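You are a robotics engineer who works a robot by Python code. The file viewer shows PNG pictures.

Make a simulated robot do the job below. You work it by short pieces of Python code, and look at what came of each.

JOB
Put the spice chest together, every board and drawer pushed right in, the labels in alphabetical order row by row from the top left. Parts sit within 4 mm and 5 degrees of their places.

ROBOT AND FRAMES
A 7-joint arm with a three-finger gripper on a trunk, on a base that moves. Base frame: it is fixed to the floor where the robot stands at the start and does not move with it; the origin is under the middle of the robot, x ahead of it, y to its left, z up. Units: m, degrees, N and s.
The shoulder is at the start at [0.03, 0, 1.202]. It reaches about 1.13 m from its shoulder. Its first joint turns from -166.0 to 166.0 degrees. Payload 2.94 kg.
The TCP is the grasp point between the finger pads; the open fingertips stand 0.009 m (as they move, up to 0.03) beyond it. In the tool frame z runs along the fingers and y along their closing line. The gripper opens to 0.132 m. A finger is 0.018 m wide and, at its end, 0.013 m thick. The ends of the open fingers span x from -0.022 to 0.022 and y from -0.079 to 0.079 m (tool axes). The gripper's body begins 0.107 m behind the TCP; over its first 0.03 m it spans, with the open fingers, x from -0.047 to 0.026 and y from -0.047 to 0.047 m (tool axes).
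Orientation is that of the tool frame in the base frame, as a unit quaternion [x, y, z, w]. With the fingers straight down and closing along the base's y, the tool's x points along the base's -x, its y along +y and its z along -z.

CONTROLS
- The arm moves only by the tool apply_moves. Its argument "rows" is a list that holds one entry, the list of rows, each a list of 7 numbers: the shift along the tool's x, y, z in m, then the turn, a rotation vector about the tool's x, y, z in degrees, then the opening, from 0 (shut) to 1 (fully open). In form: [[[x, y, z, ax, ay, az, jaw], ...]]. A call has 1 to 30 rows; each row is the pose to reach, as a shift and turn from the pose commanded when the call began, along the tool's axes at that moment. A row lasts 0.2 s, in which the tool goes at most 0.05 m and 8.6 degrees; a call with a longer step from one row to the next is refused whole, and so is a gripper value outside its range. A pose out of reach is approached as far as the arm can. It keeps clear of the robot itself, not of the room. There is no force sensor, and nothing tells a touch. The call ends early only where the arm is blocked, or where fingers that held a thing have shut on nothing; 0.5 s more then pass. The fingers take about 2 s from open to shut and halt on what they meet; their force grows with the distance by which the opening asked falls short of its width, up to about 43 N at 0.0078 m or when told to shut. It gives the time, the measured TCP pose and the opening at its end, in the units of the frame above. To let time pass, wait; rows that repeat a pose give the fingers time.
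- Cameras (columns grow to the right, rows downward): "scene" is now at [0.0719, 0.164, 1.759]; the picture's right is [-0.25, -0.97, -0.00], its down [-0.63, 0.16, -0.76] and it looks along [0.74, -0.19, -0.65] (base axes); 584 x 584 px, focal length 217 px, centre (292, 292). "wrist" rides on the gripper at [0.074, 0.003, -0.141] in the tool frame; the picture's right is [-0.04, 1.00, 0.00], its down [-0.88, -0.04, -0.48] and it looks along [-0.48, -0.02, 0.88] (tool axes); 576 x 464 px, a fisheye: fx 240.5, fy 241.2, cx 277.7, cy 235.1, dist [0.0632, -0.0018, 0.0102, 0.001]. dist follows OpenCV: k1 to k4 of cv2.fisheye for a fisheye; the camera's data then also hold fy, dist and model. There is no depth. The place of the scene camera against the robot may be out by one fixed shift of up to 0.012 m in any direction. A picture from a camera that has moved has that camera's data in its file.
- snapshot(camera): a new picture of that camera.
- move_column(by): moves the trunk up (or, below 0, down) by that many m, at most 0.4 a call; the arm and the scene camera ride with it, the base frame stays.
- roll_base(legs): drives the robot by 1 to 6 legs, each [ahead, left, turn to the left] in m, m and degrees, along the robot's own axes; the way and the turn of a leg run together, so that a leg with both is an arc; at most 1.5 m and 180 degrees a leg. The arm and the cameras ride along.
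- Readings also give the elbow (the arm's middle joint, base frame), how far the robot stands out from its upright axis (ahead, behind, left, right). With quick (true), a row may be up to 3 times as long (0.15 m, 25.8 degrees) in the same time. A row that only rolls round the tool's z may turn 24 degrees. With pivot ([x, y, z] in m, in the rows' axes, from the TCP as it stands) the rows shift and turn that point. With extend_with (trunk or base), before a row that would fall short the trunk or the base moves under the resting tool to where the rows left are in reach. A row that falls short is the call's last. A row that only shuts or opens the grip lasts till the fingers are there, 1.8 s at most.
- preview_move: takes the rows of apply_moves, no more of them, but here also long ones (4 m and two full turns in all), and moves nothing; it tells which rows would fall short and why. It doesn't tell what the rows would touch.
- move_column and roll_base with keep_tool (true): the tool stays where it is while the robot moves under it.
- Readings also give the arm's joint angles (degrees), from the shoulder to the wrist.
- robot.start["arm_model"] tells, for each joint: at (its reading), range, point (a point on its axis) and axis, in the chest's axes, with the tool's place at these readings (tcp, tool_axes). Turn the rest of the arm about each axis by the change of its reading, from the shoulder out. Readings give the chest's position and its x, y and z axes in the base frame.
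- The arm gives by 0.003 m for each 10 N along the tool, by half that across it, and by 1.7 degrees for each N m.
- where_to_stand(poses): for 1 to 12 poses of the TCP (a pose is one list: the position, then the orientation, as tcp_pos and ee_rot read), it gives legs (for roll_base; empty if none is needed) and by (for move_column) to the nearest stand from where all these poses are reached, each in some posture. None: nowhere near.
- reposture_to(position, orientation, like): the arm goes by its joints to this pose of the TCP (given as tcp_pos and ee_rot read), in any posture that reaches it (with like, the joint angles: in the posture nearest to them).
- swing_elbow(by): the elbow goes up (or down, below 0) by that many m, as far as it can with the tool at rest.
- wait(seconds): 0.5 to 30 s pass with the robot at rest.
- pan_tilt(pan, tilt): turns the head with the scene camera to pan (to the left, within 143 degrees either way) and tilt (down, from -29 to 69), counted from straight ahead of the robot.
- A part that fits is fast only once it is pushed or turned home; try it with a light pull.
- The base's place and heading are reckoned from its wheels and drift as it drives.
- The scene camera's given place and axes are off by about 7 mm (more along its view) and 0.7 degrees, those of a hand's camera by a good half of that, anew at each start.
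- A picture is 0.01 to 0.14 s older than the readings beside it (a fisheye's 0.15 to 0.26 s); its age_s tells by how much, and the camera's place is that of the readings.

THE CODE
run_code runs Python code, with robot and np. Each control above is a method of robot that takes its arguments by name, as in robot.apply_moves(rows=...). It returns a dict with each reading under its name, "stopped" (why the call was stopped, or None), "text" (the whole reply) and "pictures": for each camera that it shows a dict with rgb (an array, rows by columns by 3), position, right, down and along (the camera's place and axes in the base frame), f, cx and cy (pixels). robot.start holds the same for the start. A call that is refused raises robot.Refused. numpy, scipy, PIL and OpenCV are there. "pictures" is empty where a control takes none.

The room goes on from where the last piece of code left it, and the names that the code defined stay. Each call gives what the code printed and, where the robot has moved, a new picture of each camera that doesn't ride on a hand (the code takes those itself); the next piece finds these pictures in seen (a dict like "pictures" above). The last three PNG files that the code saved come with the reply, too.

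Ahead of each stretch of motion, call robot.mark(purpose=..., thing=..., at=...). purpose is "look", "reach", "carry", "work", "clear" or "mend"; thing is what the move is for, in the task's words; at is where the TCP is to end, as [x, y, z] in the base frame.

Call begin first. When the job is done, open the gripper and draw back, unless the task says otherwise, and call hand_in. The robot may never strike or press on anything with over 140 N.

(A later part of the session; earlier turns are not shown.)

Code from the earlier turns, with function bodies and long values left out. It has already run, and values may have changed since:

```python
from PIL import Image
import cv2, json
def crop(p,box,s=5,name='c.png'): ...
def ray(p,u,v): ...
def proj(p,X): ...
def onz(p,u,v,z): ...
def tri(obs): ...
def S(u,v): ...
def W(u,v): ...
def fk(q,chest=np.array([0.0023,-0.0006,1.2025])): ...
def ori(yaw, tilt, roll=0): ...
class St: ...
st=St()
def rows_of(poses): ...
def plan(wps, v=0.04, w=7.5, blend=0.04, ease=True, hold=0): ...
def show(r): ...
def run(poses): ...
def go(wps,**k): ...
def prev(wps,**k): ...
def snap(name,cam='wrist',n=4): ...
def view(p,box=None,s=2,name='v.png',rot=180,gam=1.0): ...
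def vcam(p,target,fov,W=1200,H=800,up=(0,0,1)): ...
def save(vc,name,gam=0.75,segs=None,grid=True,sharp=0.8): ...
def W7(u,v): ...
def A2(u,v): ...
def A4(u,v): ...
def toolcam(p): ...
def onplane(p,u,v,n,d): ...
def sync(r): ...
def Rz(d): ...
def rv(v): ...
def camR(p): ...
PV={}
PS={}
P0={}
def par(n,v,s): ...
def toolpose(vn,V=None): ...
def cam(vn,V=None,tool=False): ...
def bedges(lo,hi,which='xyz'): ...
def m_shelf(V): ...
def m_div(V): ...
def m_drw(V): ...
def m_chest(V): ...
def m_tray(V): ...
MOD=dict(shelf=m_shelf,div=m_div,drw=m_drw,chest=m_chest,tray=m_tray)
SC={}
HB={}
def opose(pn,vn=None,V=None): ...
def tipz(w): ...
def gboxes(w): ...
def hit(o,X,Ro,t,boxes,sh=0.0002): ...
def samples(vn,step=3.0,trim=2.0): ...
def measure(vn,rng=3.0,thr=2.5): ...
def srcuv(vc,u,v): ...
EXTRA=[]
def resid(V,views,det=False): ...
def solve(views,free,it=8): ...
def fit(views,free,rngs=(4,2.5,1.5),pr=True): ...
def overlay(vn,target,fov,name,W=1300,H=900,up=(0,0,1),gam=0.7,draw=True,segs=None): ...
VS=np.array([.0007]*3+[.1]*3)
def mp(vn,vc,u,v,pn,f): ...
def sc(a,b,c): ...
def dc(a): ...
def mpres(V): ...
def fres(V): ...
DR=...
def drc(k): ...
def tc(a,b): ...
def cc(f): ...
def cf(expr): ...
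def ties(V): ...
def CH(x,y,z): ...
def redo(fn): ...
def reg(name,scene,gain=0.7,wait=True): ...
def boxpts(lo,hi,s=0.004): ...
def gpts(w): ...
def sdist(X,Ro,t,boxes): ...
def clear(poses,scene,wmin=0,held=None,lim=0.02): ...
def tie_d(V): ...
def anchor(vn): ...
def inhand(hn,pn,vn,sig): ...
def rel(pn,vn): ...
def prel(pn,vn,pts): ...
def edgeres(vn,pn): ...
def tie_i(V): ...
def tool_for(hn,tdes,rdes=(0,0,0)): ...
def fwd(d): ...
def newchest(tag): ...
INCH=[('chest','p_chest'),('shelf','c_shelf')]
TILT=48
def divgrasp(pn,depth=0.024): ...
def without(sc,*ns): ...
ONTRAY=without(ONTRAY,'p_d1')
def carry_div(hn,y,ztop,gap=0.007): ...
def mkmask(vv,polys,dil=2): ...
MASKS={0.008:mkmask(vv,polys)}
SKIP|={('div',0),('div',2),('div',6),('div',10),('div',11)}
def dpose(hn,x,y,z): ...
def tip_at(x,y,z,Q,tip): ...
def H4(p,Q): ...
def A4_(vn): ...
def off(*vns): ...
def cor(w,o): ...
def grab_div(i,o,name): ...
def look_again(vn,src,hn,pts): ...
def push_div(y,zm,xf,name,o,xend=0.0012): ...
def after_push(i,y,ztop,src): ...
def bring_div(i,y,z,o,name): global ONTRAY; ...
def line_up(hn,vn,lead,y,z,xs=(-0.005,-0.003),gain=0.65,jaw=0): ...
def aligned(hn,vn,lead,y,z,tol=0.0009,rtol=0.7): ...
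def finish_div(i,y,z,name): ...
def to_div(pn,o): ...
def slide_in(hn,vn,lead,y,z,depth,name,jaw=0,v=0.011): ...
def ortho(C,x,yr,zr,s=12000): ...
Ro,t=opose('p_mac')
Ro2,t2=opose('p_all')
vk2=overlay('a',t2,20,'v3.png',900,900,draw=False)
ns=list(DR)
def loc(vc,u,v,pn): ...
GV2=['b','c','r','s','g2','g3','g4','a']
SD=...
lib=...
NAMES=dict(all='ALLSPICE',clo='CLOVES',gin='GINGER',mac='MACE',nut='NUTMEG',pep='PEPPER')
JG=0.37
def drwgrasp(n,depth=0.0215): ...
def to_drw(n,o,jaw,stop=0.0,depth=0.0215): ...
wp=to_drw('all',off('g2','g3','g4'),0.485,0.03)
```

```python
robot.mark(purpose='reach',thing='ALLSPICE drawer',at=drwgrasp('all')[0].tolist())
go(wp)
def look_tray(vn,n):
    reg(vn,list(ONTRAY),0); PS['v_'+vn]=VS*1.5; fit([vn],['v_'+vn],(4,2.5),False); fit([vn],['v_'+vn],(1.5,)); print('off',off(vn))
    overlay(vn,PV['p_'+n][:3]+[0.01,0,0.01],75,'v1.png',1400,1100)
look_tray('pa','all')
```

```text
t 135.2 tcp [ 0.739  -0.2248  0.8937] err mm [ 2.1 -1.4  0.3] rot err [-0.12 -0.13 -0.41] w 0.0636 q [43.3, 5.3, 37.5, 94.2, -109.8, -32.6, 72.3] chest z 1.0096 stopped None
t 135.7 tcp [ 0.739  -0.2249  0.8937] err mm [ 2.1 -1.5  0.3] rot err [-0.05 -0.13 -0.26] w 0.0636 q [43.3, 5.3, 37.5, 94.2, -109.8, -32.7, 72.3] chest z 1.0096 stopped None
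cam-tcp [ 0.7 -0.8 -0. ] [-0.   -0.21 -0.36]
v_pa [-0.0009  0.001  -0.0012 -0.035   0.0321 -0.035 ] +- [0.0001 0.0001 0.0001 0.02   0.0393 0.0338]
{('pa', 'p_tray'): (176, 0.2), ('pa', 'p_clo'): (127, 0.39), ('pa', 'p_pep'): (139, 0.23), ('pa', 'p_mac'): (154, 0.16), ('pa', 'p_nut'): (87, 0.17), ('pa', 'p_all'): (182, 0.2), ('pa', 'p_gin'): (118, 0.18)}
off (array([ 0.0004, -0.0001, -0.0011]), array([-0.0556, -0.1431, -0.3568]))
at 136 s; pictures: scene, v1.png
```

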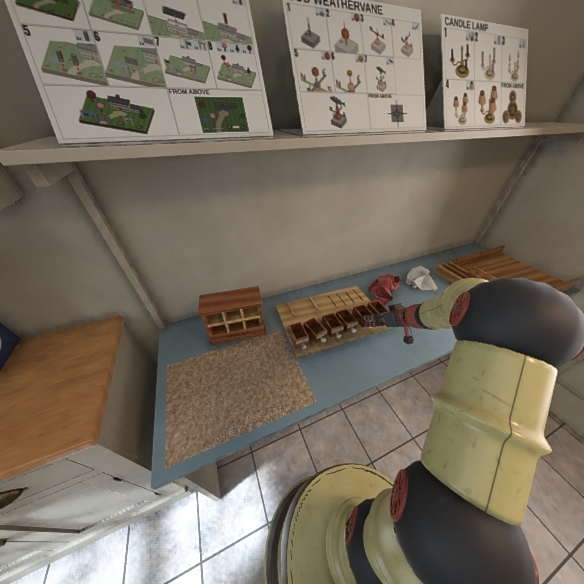

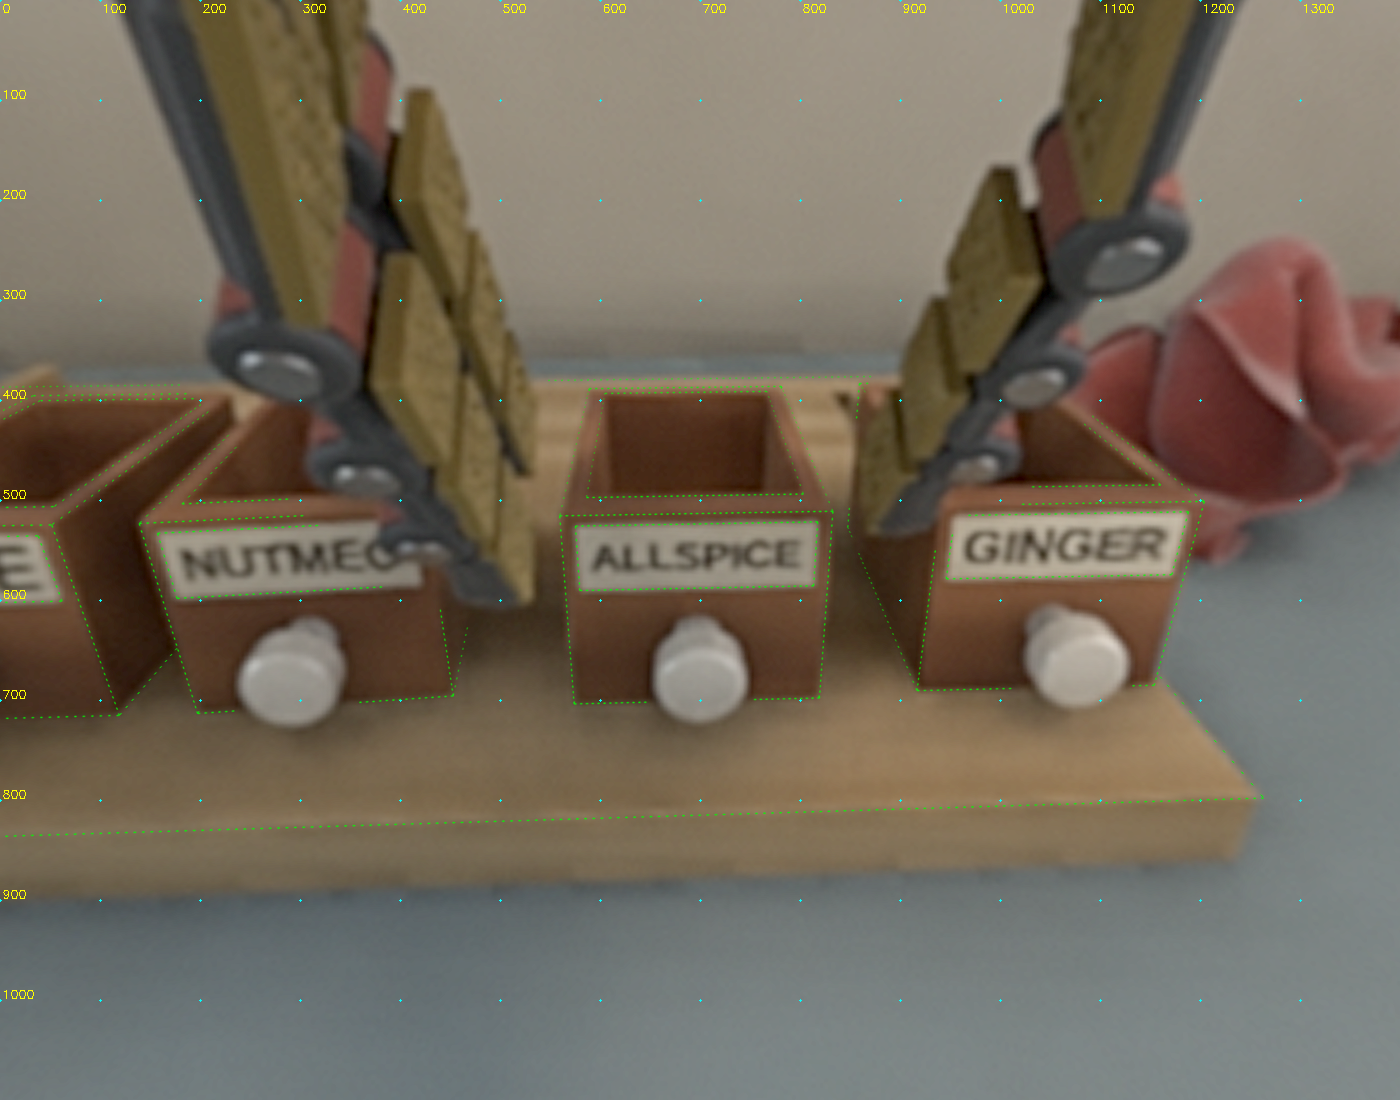

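```python
G,Q=drwgrasp('all'); w_=cor((G,Q,0.485,0.014),(off('pa')[0],off('pa','g2','g3','g4')[1]))
ps=plan([w_]); res=clear(ps,ONTRAY,lim=0.01)
def close_drw(n,ps=[]):
    P,Q=(ps[-1][:2] if ps else (st.p,st.R))
    run(ps+[(P,Q,JG)]); vn='g'+n; reg(vn,list(ONTRAY),0); PS['v_'+vn]=VS*1.5
    fit([vn],['v_'+vn],(4,2.5),False); hn='h_'+n; HB[hn]=HB['h_d1']; inhand(hn,'p_'+n,vn,[.001,.001,.0005,.3,.2,.5])
    SC[vn]=without(SC[vn],'p_'+n)+[('drw',hn)]; fit([vn],['v_'+vn,hn],(2.5,1.5)); print('off',off(vn)); P0[hn]=PV[hn].copy()
    return overlay(vn,PV['p_'+n][:3]+[0.01,0,0.03],85,'v1.png',1400,1100)
vg=close_drw('all',ps)
```

```text
clearances mm {('fingers', 'p_all'): (3.7, 4), ('fingers', 'p_gin'): (5.4, 4), ('fingers', 'p_nut'): (8.2, 4)} rows 4
t 138.3 tcp [ 0.7578 -0.2221  0.873 ] err mm [ 1.3 -1.   0.5] rot err [ 0.02 -0.13  0.08] w 0.056 q [41.7, 8.3, 38.3, 91.7, -107.6, -31.6, 70.8] chest z 1.0096 stopped None
t 138.8 tcp [ 0.7578 -0.222   0.873 ] err mm [ 1.3 -0.9  0.5] rot err [ 0.02 -0.03  0.08] w 0.056 q [41.7, 8.3, 38.3, 91.7, -107.7, -31.6, 70.8] chest z 1.0096 stopped None
cam-tcp [ 0.5  0.6 -0.3] [-0.07 -0.08  0.13]
h_all [ 0.0057 -0.0004 -0.0302 -0.0712  0.2835 -0.2837]
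v_gall [-0.0007  0.0006 -0.0005  0.0815 -0.1851 -0.073 ] +- [0.0001 0.0001 0.0001 0.0185 0.0608 0.034 ]
h_all [ 0.0063  0.     -0.0303  0.0072  0.4455 -0.4132] +- [0.0003 0.0001 0.0001 0.1751 0.1038 0.1692]
{('gall', 'p_tray'): (141, 0.17), ('gall', 'p_clo'): (113, 0.34), ('gall', 'p_pep'): (150, 0.25), ('gall', 'p_mac'): (173, 0.17), ('gall', 'p_nut'): (112, 0.23), ('gall', 'p_gin'): (129, 0.23), ('gall', 'h_all'): (182, 0.22)}
off (array([ 0.0001,  0.0006, -0.0005]), array([ 0.045 , -0.244 ,  0.0385]))
at 139 s; pictures: scene, v1.png
```

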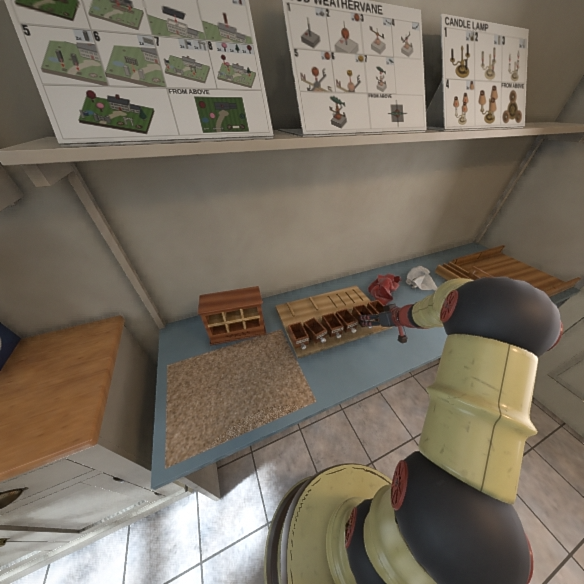

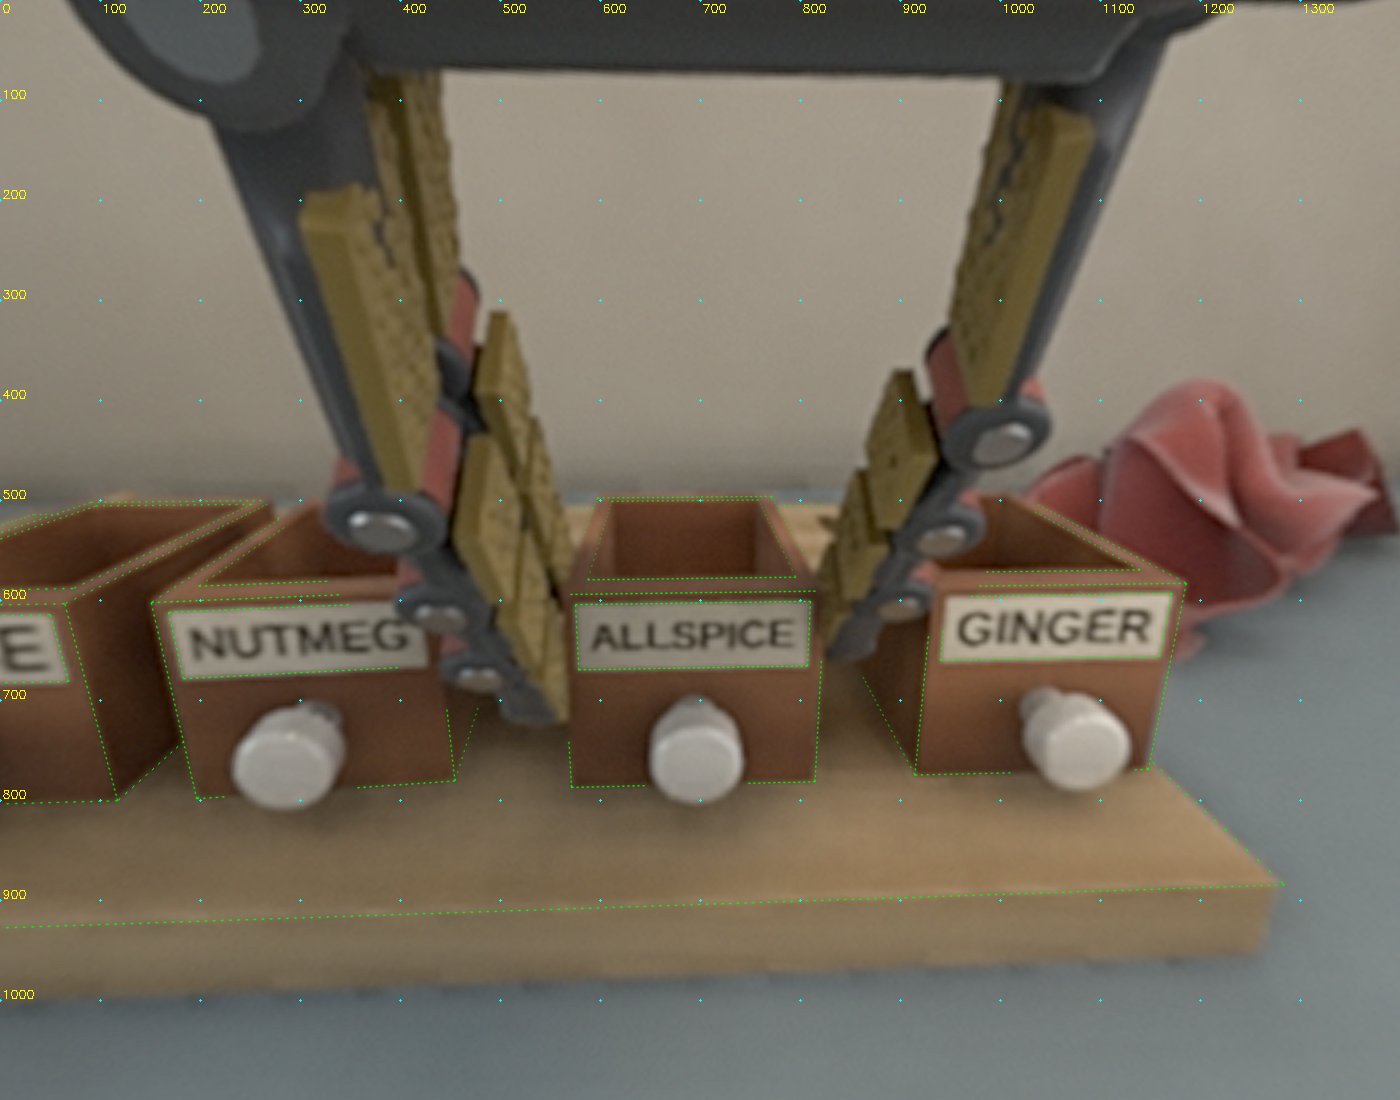

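```python
MASKS[0.056]=mkmask(vg,[[(60,0),(440,0),(445,70),(460,265),(482,310),(510,310),(548,450),(570,545),(570,725),(505,722),(442,690),(440,650),(392,615),(395,560),(324,520),(335,455),(210,125)],[(1000,0),(998,75),(945,320),(925,345),(922,385),(888,370),(845,470),(822,580),(822,660),(868,660),(882,628),(930,605),(935,565),(985,540),(980,480),(1050,435),(1040,375),(1170,40),(1270,0)]])
CELL=dict(all=(0.0668,0.0318),clo=(0.0,0.0318),gin=(-0.0668,0.0318),mac=(0.0668,-0.0322),nut=(0.0,-0.0322),pep=(-0.0668,-0.0322))
LD=0.0885
WP=[(LD,s*.028,t*.0238) for s,t in((1,1),(-1,-1))]
def bring_drw(n,o,gap=0.007,side=0.014):
    global ONTRAY
    hn='h_'+n; ONTRAY=without(ONTRAY,'p_'+n); y,z=CELL[n]
    T,Qc=tool_for(hn,(-LD-gap,y,z)); P=st.p.copy(); Q0=st.R; xs=T[0]-side
    for zc in(0.94,0.935,0.93,0.925):
        wp=[(P+[0,0,0.012],Q0,JG,0.012),(np.array([P[0]-0.012,P[1],zc]),Q0,JG,0.03)]
        if P[1]<0.05: wp+=[((xs+0.004,0.08,zc),ori(3,TILT,0),JG)]
        wp+=[((xs,0.17,zc),Qc,JG)]
        wp+=[cor(w,o) for w in[(T+fwd(-side)+[0,-0.012,0],Qc,JG),(T+fwd(-side+0.005),Qc,JG,0.015),(T,Qc,JG,0.007 if side<0.02 else 0.011)]]
        r=prev(wp)
        if 'every row is in reach' in r['text']: break
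    res=clear(plan(wp),INCH+ONTRAY,0.056,('drw',hn),lim=0.015); assert 'every row is in reach' in r['text']
    return wp
def arrive(n,wp):
    hn='h_'+n; y,z=CELL[n]
    robot.mark(purpose='carry',thing=NAMES[n]+' drawer',at=wp[-1][0].tolist())
    go(wp); vn='t'+n; reg(vn,INCH+[('drw',hn)],0); P0['v_'+vn]=np.array([-.002,.0004,-.0003,.04,-.08,.2]); PV['v_'+vn]=P0['v_'+vn].copy(); PS['v_'+vn]=np.array([.002,.002,.001,.08,.08,.2])
    fit([vn],['v_'+vn,hn],(5,3),False); fit([vn],['v_'+vn,hn]+[pn for m,pn in INCH[1:]],(2.5,1.5,1.5)); print('off',off(vn))
    prel(hn,vn,WP)
    overlay(vn,CH(0,y*.5,-0.0),66,'v1.png',1400,1100,gam=0.55); overlay(vn,CH(-0.04,y,z),34,'v2.png',1100,1100,gam=0.5)
wp=bring_drw('all',off('t3','u3','t4'))
```

```text
23 every row is in reach
clearances mm {('fingers', 'p_nut'): (11.5, 1), ('fingers', 'p_gin'): (7.3, 1), ('held', 'p_tray'): (3.8, 1), ('held', 'p_chest'): (6.2, 23), ('held', 'c_d3'): (7.2, 23), ('held', 'c_shelf'): (8.1, 23)} rows 23
at 139 s; pictures: scene
```

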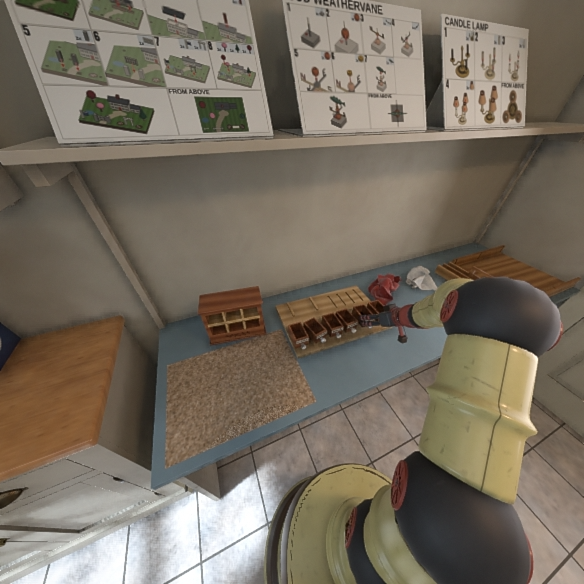

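```python
arrive('all',wp); edgeres('tall','h_all')
```

```text
t 144.5 tcp [0.7335 0.4057 0.9798] err mm [ 0.8 -0.8  0.4] rot err [ 0.12 -0.24  0.  ] w 0.056 q [-37.8, -4.6, 32.3, 102.1, -62.2, 26.9, 88.1] chest z 1.0092 stopped None
t 145.0 tcp [0.7335 0.4058 0.9796] err mm [ 0.8 -0.7  0.2] rot err [ 0.06 -0.24 -0.15] w 0.056 q [-37.8, -4.5, 32.3, 102.1, -62.2, 27.0, 88.1] chest z 1.0092 stopped None
cam-tcp [ 1.1 -0.1 -0. ] [ 0.1  -0.33 -0.04]
v_tall [-0.0023 -0.0001 -0.0012  0.0064 -0.0984  0.3241] +- [0.0004 0.0004 0.0002 0.0571 0.0731 0.1556]
h_all [ 0.0061  0.0003 -0.0301 -0.0296  0.0174 -0.6515] +- [0.0004 0.0001 0.0002 0.1881 0.105  0.221 ]
c_shelf [ 0.0458  0.     -0.0005  0.      0.      0.0105] +- [0.0008 0.0005 0.0004 0.     0.     0.2677]
c_d1 [ 0.0446  0.0329 -0.0055  0.      0.      0.    ] +- [0.0011 0.0005 0.0004 0.     0.     0.    ]
c_d2 [ 0.0452 -0.0341 -0.0054  0.      0.      0.    ] +- [0.0009 0.0004 0.0004 0.     0.     0.    ]
c_d3 [0.047  0.0334 0.0581 0.     0.     0.    ] +- [0.0022 0.0004 0.0004 0.     0.     0.    ]
c_d4 [ 0.044  -0.0337  0.0581  0.      0.      0.    ] +- [0.0013 0.0005 0.0004 0.     0.     0.    ]
{('tall', 'p_chest'): (171, 0.12), ('tall', 'c_shelf'): (46, 0.09), ('tall', 'c_d1'): (4, 0.07), ('tall', 'c_d2'): (28, 0.16), ('tall', 'c_d3'): (8, 0.1), ('tall', 'c_d4'): (21, 0.25), ('tall', 'h_all'): (169, 0.19)}
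off (array([-0.0013, -0.0004, -0.0011]), array([ 0.0905, -0.3917,  0.2433]))
h_all rot [ 0.13 -0.7   0.02] origin [-95.95  66.58  31.38]
   (0.0885, 0.028, 0.0238) [-7.76 94.56 56.32]
   (0.0885, -0.028, -0.0238) [-7.15 38.67  8.6 ]
1 [[0, -28, 24], [89, -28, 24]] 7 du,dv [ 0.17 -0.09] sd 0.47 w 0.88
3 [[0, 28, 24], [89, 28, 24]] 6 du,dv [-0.23 -0.08] sd 0.42 w 0.71
4 [[0, -28, -24], [0, 28, -24]] 11 du,dv [0.   0.01] sd 0.39 w 0.65
5 [[0, -28, 24], [0, 28, 24]] 7 du,dv [-0.01 -0.24] sd 0.09 w 0.52
7 [[89, -28, 24], [89, 28, 24]] 18 du,dv [0.   0.09] sd 0.21 w 0.94
8 [[0, -28, -24], [0, -28, 24]] 12 du,dv [0.01 0.  ] sd 0.15 w 0.94
9 [[0, 28, -24], [0, 28, 24]] 5 du,dv [ 0.75 -0.08] sd 0.28 w 0.94
12 [[9, -23, 24], [84, -23, 24]] 9 du,dv [-0.31  0.15] sd 0.4 w 0.97
13 [[9, 23, 24], [84, 23, 24]] 7 du,dv [-0.45 -0.13] sd 0.51 w 0.8
14 [[9, -23, 24], [9, 23, 24]] 20 du,dv [0.   0.03] sd 0.15 w 0.85
15 [[84, -23, 24], [84, 23, 24]] 15 du,dv [0.04 1.05] sd 0.52 w 0.99
16 [[0, -25, 6], [0, 25, 6]] 23 du,dv [0.  0.1] sd 0.11 w 1.0
17 [[0, -25, 21], [0, 25, 21]] 23 du,dv [-0.01 -0.2 ] sd 0.1 w 1.0
18 [[0, -25, 6], [0, -25, 21]] 6 du,dv [0.11 0.  ] sd 0.07 w 1.0
at 145 s; pictures: scene, v1.png, v2.png
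```

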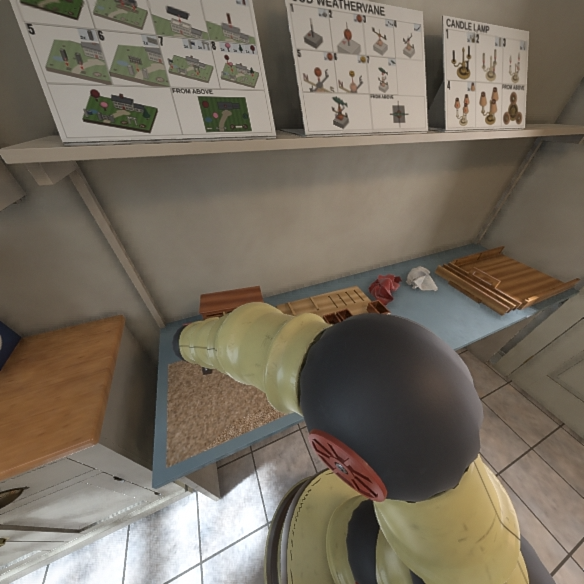

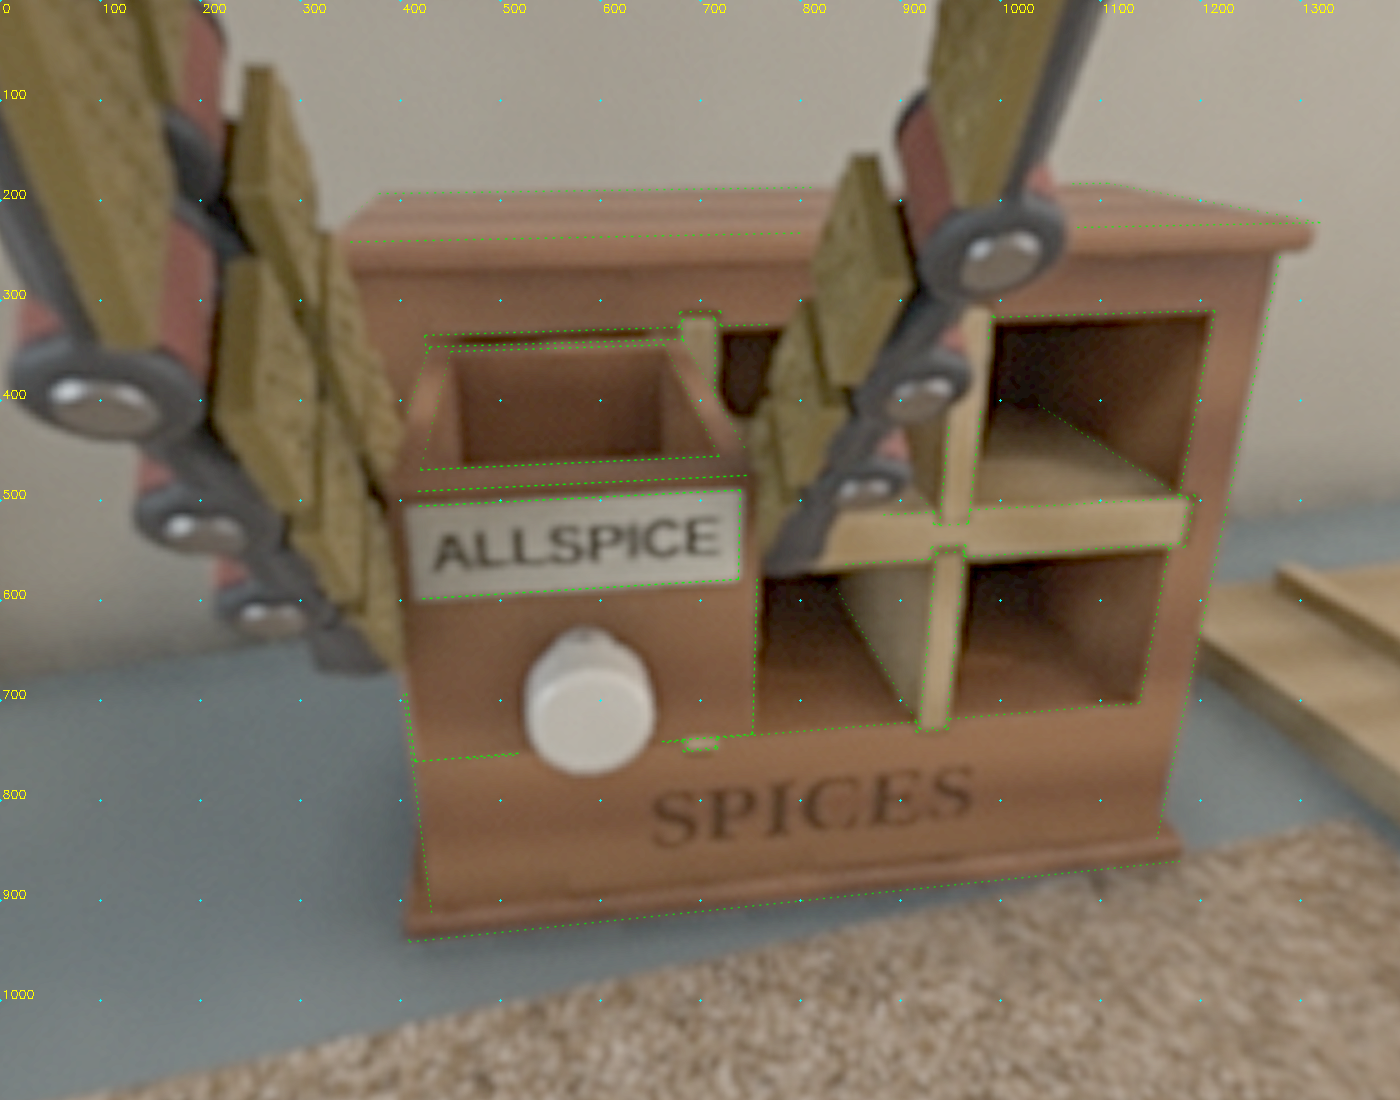

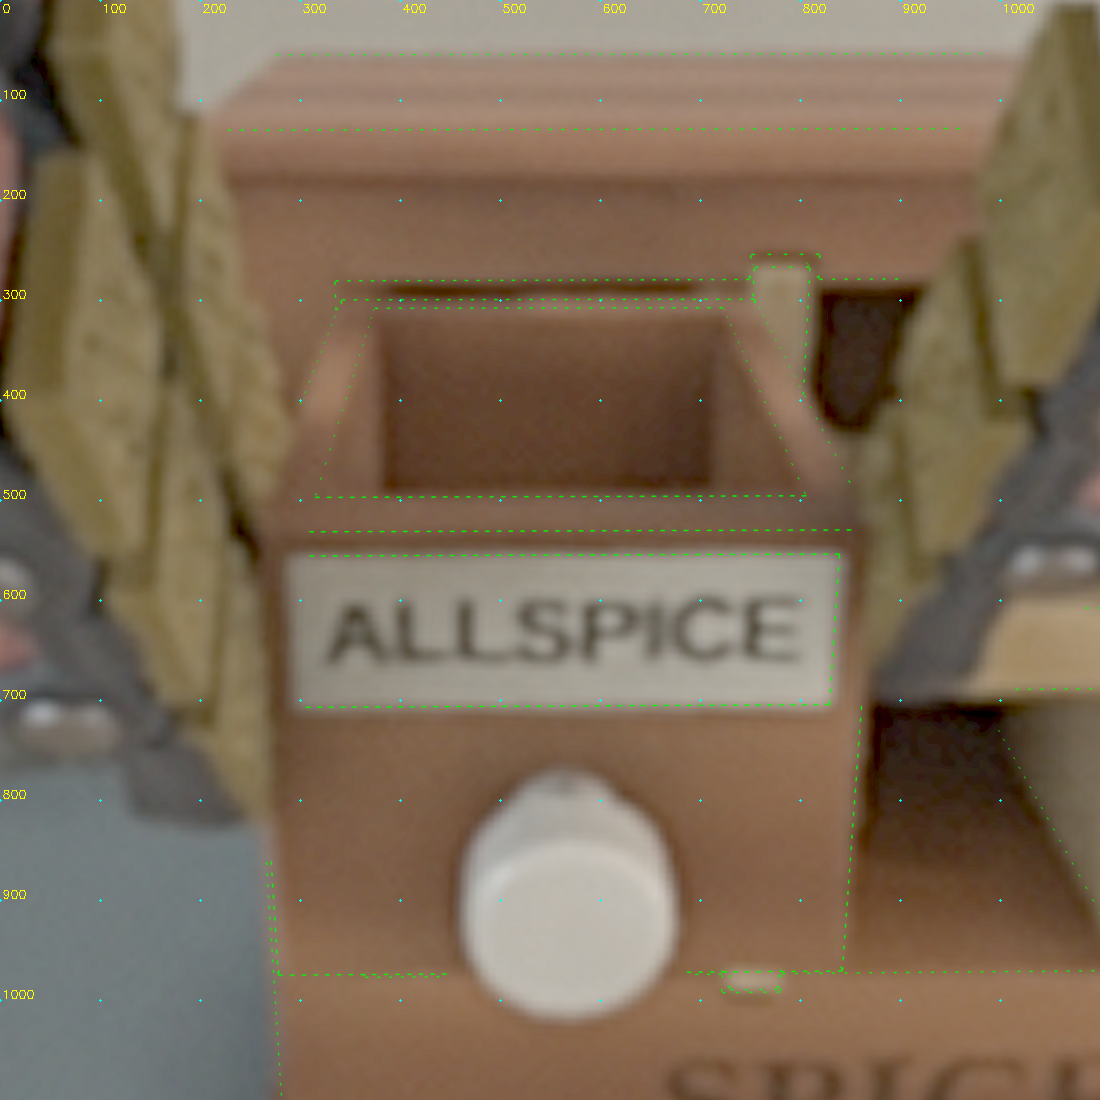

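```python
def cmp_hand(hn,vns):
    Ro,t=opose(hn); ims=[]
    for n in vns:
        C=cam(n,tool=True); vc=vcam(C,Ro@[0.02,0,0.005]+t,30,700,800,up=(-1,0,0)); sg=[]
        for e in m_drw(PV)[0][[4,5,7,8,9,1,3]]: sg.append(tuple(e@Ro.T+t))
        save(vc,'t.png',0.6,None); ims.append(np.array(Image.open('t.png')))
        uv=proj(C,Ro@[LD,0,0.0236]+t); u,v=np.round(uv).astype(int); print(n,uv,C['rgb'][v-6:v+7,u-4:u+5,0].mean(1).round())
    Image.fromarray(np.hstack(ims)).save('t.png')
cmp_hand('h_all',['gall','tall']); edgeres('gall','h_all')
```

```text
gall [276.9264 262.4462] [60. 62. 64. 68. 77. 90. 96. 91. 85. 83. 85. 86. 88.]
tall [276.9264 262.4462] [49. 51. 53. 57. 65. 72. 67. 49. 40. 50. 60. 63. 63.]
1 [[0, -28, 24], [89, -28, 24]] 8 du,dv [ 0.4  -0.24] sd 0.15 w 1.0
3 [[0, 28, 24], [89, 28, 24]] 5 du,dv [-0.21 -0.07] sd 0.05 w 0.96
4 [[0, -28, -24], [0, 28, -24]] 14 du,dv [-0.02 -0.35] sd 0.14 w 0.98
5 [[0, -28, 24], [0, 28, 24]] 10 du,dv [-0.01 -0.3 ] sd 0.37 w 0.55
7 [[89, -28, 24], [89, 28, 24]] 18 du,dv [-0.05 -1.54] sd 0.27 w 0.98
8 [[0, -28, -24], [0, -28, 24]] 13 du,dv [-0.12 -0.01] sd 0.41 w 0.78
9 [[0, 28, -24], [0, 28, 24]] 3 du,dv [-0.72  0.08] sd 0.19 w 0.68
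12 [[9, -23, 24], [84, -23, 24]] 8 du,dv [-0.2  0.1] sd 0.28 w 0.99
13 [[9, 23, 24], [84, 23, 24]] 8 du,dv [-0.21 -0.06] sd 0.27 w 0.81
14 [[9, -23, 24], [9, 23, 24]] 21 du,dv [-0.   -0.03] sd 0.13 w 0.87
15 [[84, -23, 24], [84, 23, 24]] 15 du,dv [-0.02 -0.42] sd 0.19 w 1.0
16 [[0, -25, 6], [0, 25, 6]] 23 du,dv [-0.   -0.02] sd 0.11 w 1.0
17 [[0, -25, 21], [0, 25, 21]] 24 du,dv [-0.01 -0.28] sd 0.11 w 1.0
18 [[0, -25, 6], [0, -25, 21]] 6 du,dv [0.08 0.  ] sd 0.09 w 1.0
19 [[0, 25, 6], [0, 25, 21]] 6 du,dv [-0.56  0.05] sd 0.09 w 1.0
at 145 s; pictures: t.png
```

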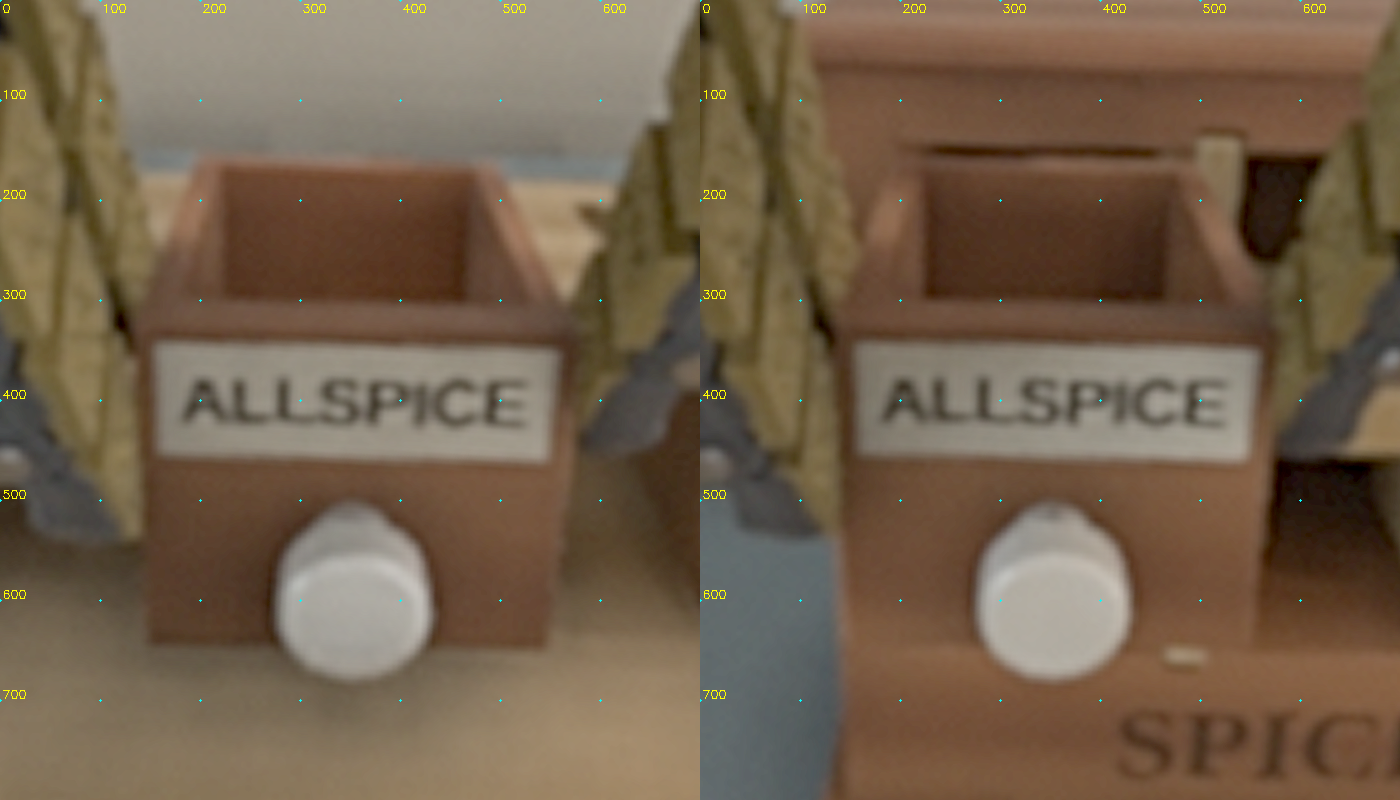

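```python
for n in DR:
    for pre_ in 'gtu':
        SKIP.add((pre_+n,'h_'+n,7)); SKIP.add((pre_+n,'h_'+n,15))
PS['h_all'][4]=0.1; P0['h_all'][4]=0.35
fit(['tall'],['v_tall','h_all'],(1.5,1.5)); prel('h_all','tall',WP)
y,z=CELL['all']; aligned('h_all','tall',(LD,0,0),y,z)
slide_in('h_all','tall',(LD,0,0),y,z+0.0001,0.052,'ALLSPICE drawer',JG)
vk=overlay('pa',PV['p_mac'][:3],20,'v2.png',900,900,draw=False); Ro,t=opose('p_mac')
th=np.linspace(0,2*np.pi,25); circ=lambda x,r:[(Ro@[x,r*np.cos(a),-0.006+r*np.sin(a)]+t,Ro@[x,r*np.cos(a+.1),-0.006+r*np.sin(a+.1)]+t) for a in th]
save(vk,'v2.png',0.7,circ(-0.02,0.009)+circ(0,0.005))
```

```text
v_tall [-0.0023 -0.0001 -0.0012  0.0072 -0.0992  0.3212] +- [0.0004 0.0003 0.0002 0.0515 0.0724 0.1267]
h_all [ 0.0063  0.0002 -0.0302 -0.0187  0.3203 -0.6894] +- [0.0004 0.0001 0.0002 0.1934 0.0956 0.2155]
{('tall', 'p_chest'): (172, 0.11), ('tall', 'c_shelf'): (45, 0.09), ('tall', 'c_d1'): (4, 0.09), ('tall', 'c_d2'): (28, 0.19), ('tall', 'c_d3'): (8, 0.1), ('tall', 'c_d4'): (21, 0.25), ('tall', 'h_all'): (137, 0.17)}
h_all rot [ 0.14 -0.39 -0.02] origin [-95.68  66.54  31.24]
   (0.0885, 0.028, 0.0238) [-7.33 94.45 55.71]
   (0.0885, -0.028, -0.0238) [-7.02 38.57  7.98]
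t 146.2 tcp [0.7459 0.4076 0.9799] err mm [1.1 0.6 0.5] rot err [-0.09 -0.14 -0.08] w 0.056 q [-37.1, -2.8, 31.4, 100.8, -60.9, 27.0, 86.2] chest z 1.0092 stopped None
lag mm [0.1 1.1 0.3]
t 147.9 tcp [0.7936 0.4075 0.9788] err mm [ 1.8 -0.3 -0.6] rot err [ 0.12 -0.24  0.  ] w 0.056 q [-33.9, 2.8, 29.2, 96.0, -57.9, 25.4, 80.6] chest z 1.009 stopped None
lag mm [ 0.8  0.2 -0.8]
at 148 s; pictures: scene, v2.png
```

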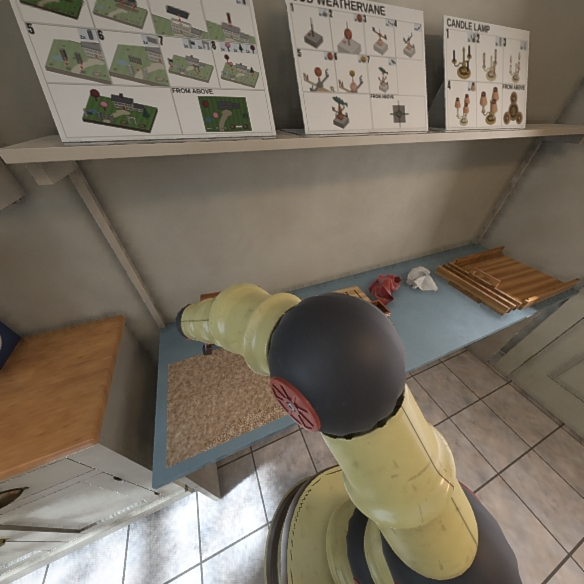

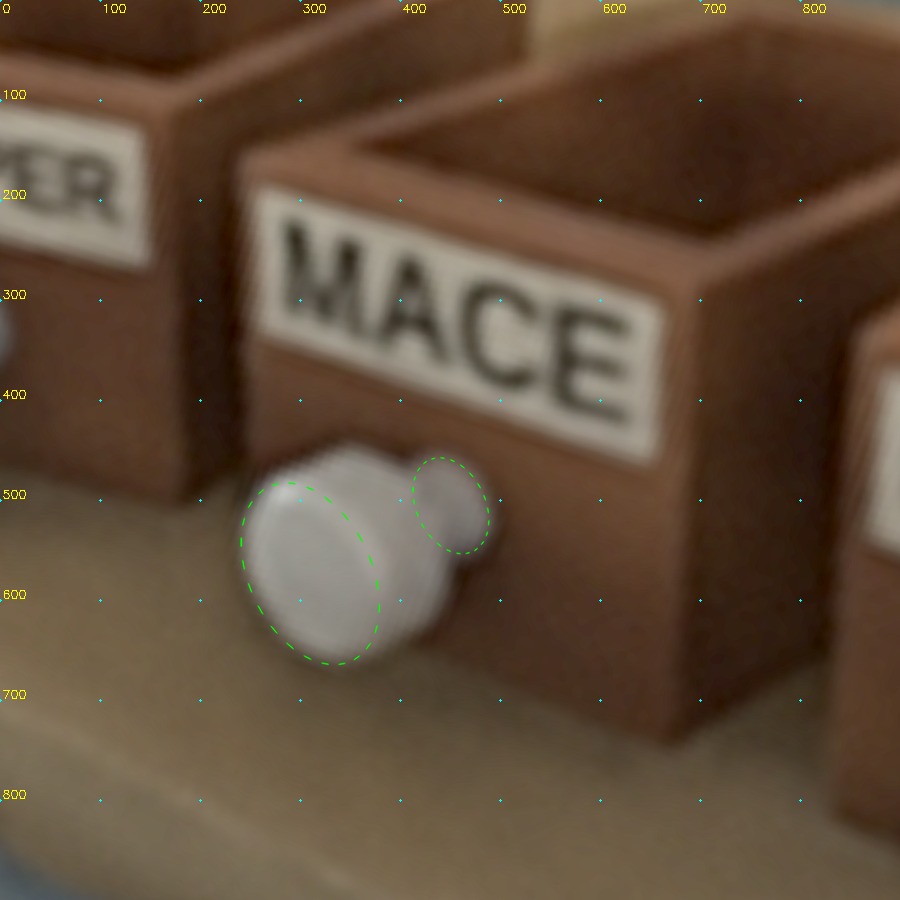

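```python
JO=0.485
def push_drw(n,o,src,depth=0.052):
    y,z=CELL[n]; zk=z-0.007; xf=depth-LD; Q=ori(PV['p_chest'][5],TILT,0); tip=np.array([-0.021,JO*0.066+0.004,0.029]); P=st.p.copy()
    at=lambda x,yy,zz:tip_at(x,yy,zz,Q,tip)
    E=at(-0.0187,y,zk); par('c_'+n,[xf,y,z-0.001,0,0,0],np.array([.004,.001,.0007,0,0,.7]))
    robot.mark(purpose='work',thing=NAMES[n]+' drawer',at=E.tolist())
    j0=st.jaw; st.jaw=JO
    wp=[(at(xf-0.008,y+tip[1],zk+0.016),Q,JO,0.02),(at(xf-0.028,y+0.019,zk+0.004),Q,JO,0.02),(at(xf-0.030,y,zk),Q,JO,0.013),(at(xf-0.022,y,zk),Q,JO,0.007),(at(-0.025,y,zk),Q,JO,0.01),(E,Q,JO,0.004)]
    ps=[(P,st.R,JO)]+plan([cor(w,o) for w in wp]); res=clear(ps[:7],INCH+[('drw','c_'+n)],lim=0.01); res2=clear(ps,INCH,lim=0.01); st.jaw=j0
    assert min([v[0] for v in res2.values()]+[9])>2
    run(ps); P0['c_'+n][0]=PV['c_'+n][0]=0.001; INCH.append(('drw','c_'+n)); vn='w'+n
    reg(vn,list(INCH),0); P0['v_'+vn]=PV['v_'+src].copy(); PV['v_'+vn]=PV['v_'+src].copy(); PS['v_'+vn]=np.array([.002,.001,.001,.1,.1,.2])
    fit([vn],['v_'+vn,'c_'+n],(4,2,1.5)); print('off',off(vn)); overlay(vn,CH(0,y*.5-0.015,-0.01),85,'v1.png',1400,1100,gam=0.55)
push_drw('all',off('tall'),'tall')
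```

```text
clearances mm {('fingers', 'p_chest'): (6.4, 1), ('fingers', 'c_all'): (3.6, 1)} rows 7
clearances mm {('fingers', 'p_chest'): (6.4, 1)} rows 14
t 151.4 tcp [0.7807 0.3712 0.9509] err mm [-1.2 -0.7  0.6] rot err [ 0.06 -0.12 -0.02] w 0.0643 q [-31.2, -0.6, 34.3, 98.2, -63.2, 22.2, 85.1] chest z 1.0107 stopped None
t 151.9 tcp [0.7809 0.3712 0.9508] err mm [-1.  -0.7  0.5] rot err [ 0.12 -0.12  0.12] w 0.0643 q [-31.1, -0.6, 34.3, 98.2, -63.2, 22.0, 85.0] chest z 1.0107 stopped None
cam-tcp [-0.8  0.7 -1.6] [ 0.09 -0.19  0.15]
v_wall [-0.0022  0.0002 -0.0001  0.0589 -0.1624  0.3233] +- [0.0002 0.0002 0.0001 0.0447 0.0796 0.0846]
c_all [-0.001   0.0651  0.0312  0.      0.     -0.068 ] +- [0.0012 0.0002 0.0003 0.     0.     0.6896]
{('wall', 'p_chest'): (231, 0.14), ('wall', 'c_shelf'): (84, 0.15), ('wall', 'c_d1'): (36, 0.39), ('wall', 'c_d2'): (29, 0.31), ('wall', 'c_d3'): (27, 0.28), ('wall', 'c_all'): (58, 0.25)}
off (array([-0.0031,  0.0003, -0.0009]), array([ 0.16  , -0.3222,  0.4662]))
at 152 s; pictures: scene, v1.png
```

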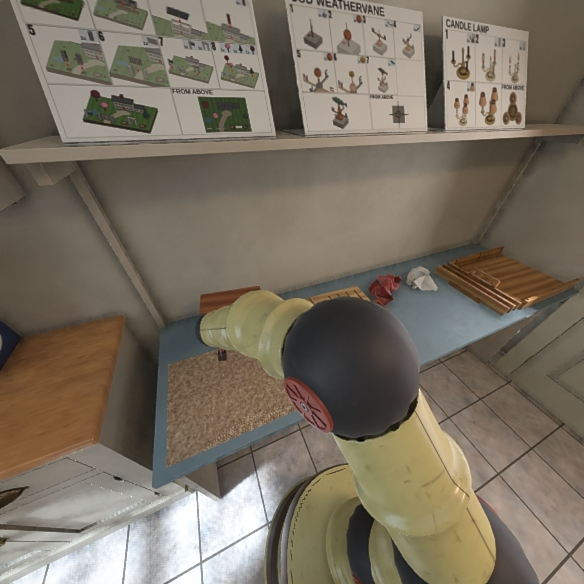

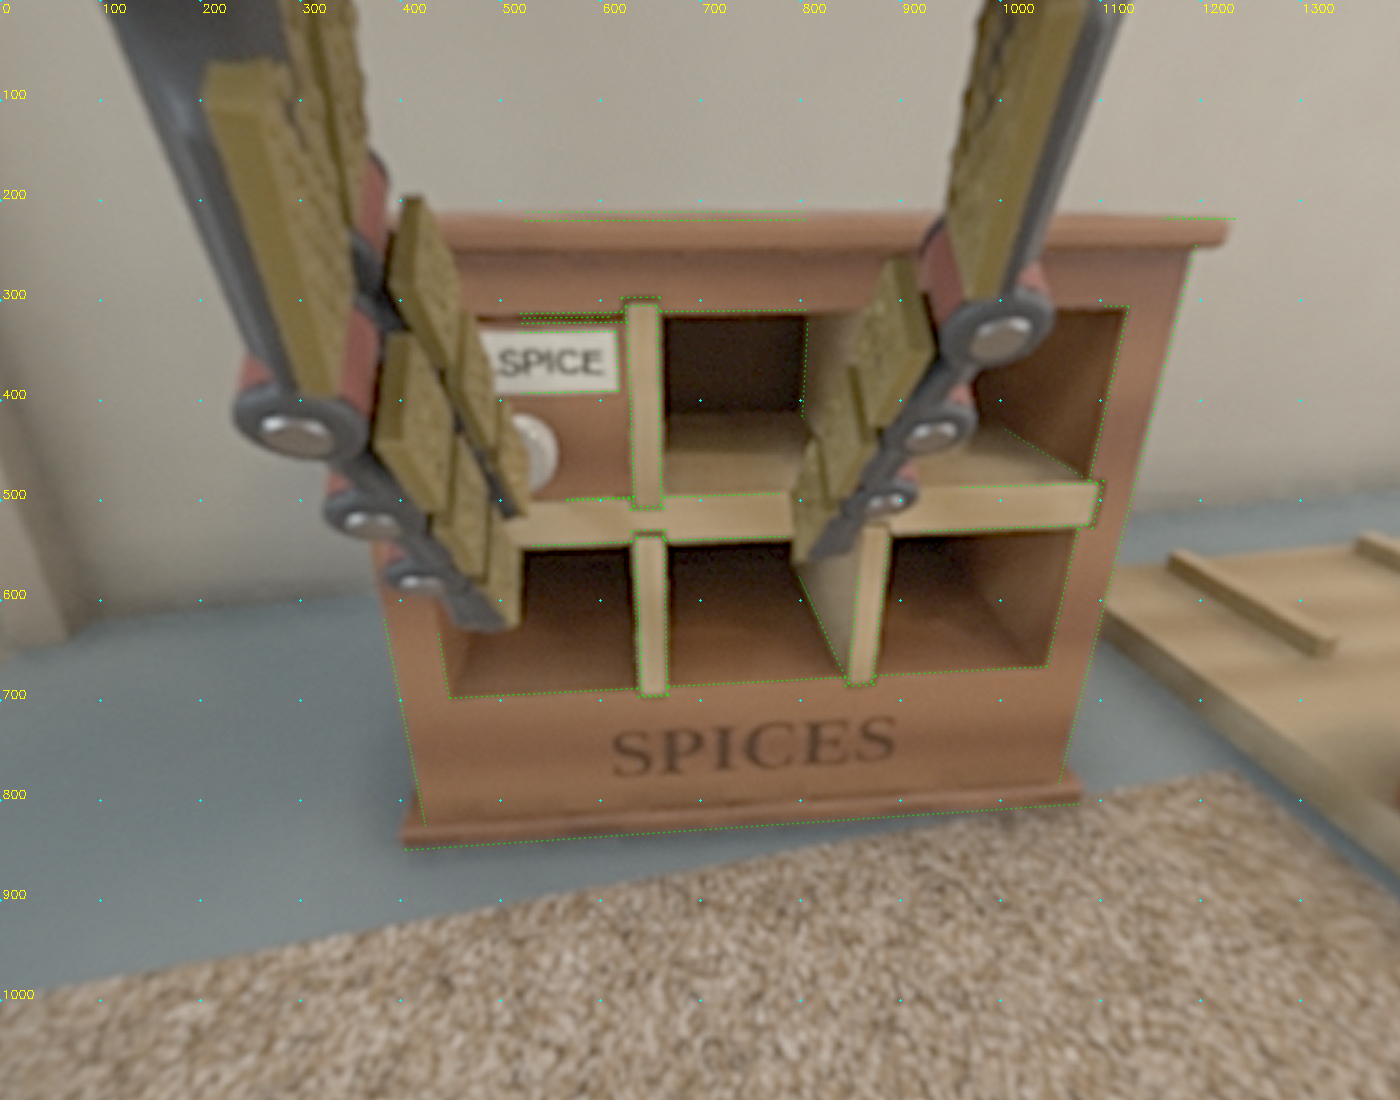

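```python
def fetch(n,o,jaw=JO):
    wp=to_drw(n,o,jaw,0.0)
    robot.mark(purpose='reach',thing=NAMES[n]+' drawer',at=drwgrasp(n)[0].tolist())
    r=go(wp); e=np.array(r['tcp_pos'])-drwgrasp(n)[0]; assert not r['stopped'] and np.abs(e).max()<0.004,e
    close_drw(n); PS['h_'+n][4]=0.1
fetch('clo',off('gall','pa','s'),0.51)
```

```text
15 every row is in reach
clearances mm {('fingers', 'c_all'): (8.2, 1), ('fingers', 'p_clo'): (5.5, 12), ('fingers', 'p_pep'): (2.0, 14)} rows 14
t 155.3 tcp [0.7225 0.0922 0.8719] err mm [ 1.1  0.1 -0. ] rot err [-0.01 -0.27 -0.05] w 0.0672 q [6.6, -27.7, 64.5, 102.6, -84.0, -9.0, 74.1] chest z 1.0076 stopped None
t 157.3 tcp [0.7232 0.0914 0.8711] err mm [ 1.8 -0.7 -0.8] rot err [-0.06 -0.13  0.06] w 0.0565 q [6.6, -27.4, 64.2, 102.8, -84.1, -8.9, 74.1] chest z 1.0076 stopped None
t 157.8 tcp [0.7232 0.0914 0.8711] err mm [ 1.8 -0.7 -0.8] rot err [-0.06 -0.13  0.06] w 0.0565 q [6.6, -27.4, 64.2, 102.8, -84.1, -8.9, 74.1] chest z 1.0076 stopped None
cam-tcp [ 1.2 -0.8  0.7] [ 0.04 -0.22 -0.05]
h_clo [ 0.0058  0.0002 -0.0301  0.0142  0.1345 -0.0733]
v_gclo [-0.0011  0.0004 -0.0002 -0.0023  0.0466 -0.0878] +- [0.0002 0.0001 0.0001 0.0373 0.0628 0.0515]
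h_clo [ 0.0057  0.     -0.03   -0.0713  0.213  -0.475 ] +- [0.0004 0.0001 0.0002 0.1886 0.1583 0.1892]
{('gclo', 'p_tray'): (98, 0.18), ('gclo', 'p_pep'): (148, 0.18), ('gclo', 'p_mac'): (168, 0.23), ('gclo', 'p_nut'): (150, 0.32), ('gclo', 'p_gin'): (37, 0.42), ('gclo', 'h_clo'): (152, 0.18)}
off (array([ 0.0003, -0.0004, -0.0001]), array([ 0.0004, -0.1383, -0.0961]))
at 158 s; pictures: scene, v1.png
```

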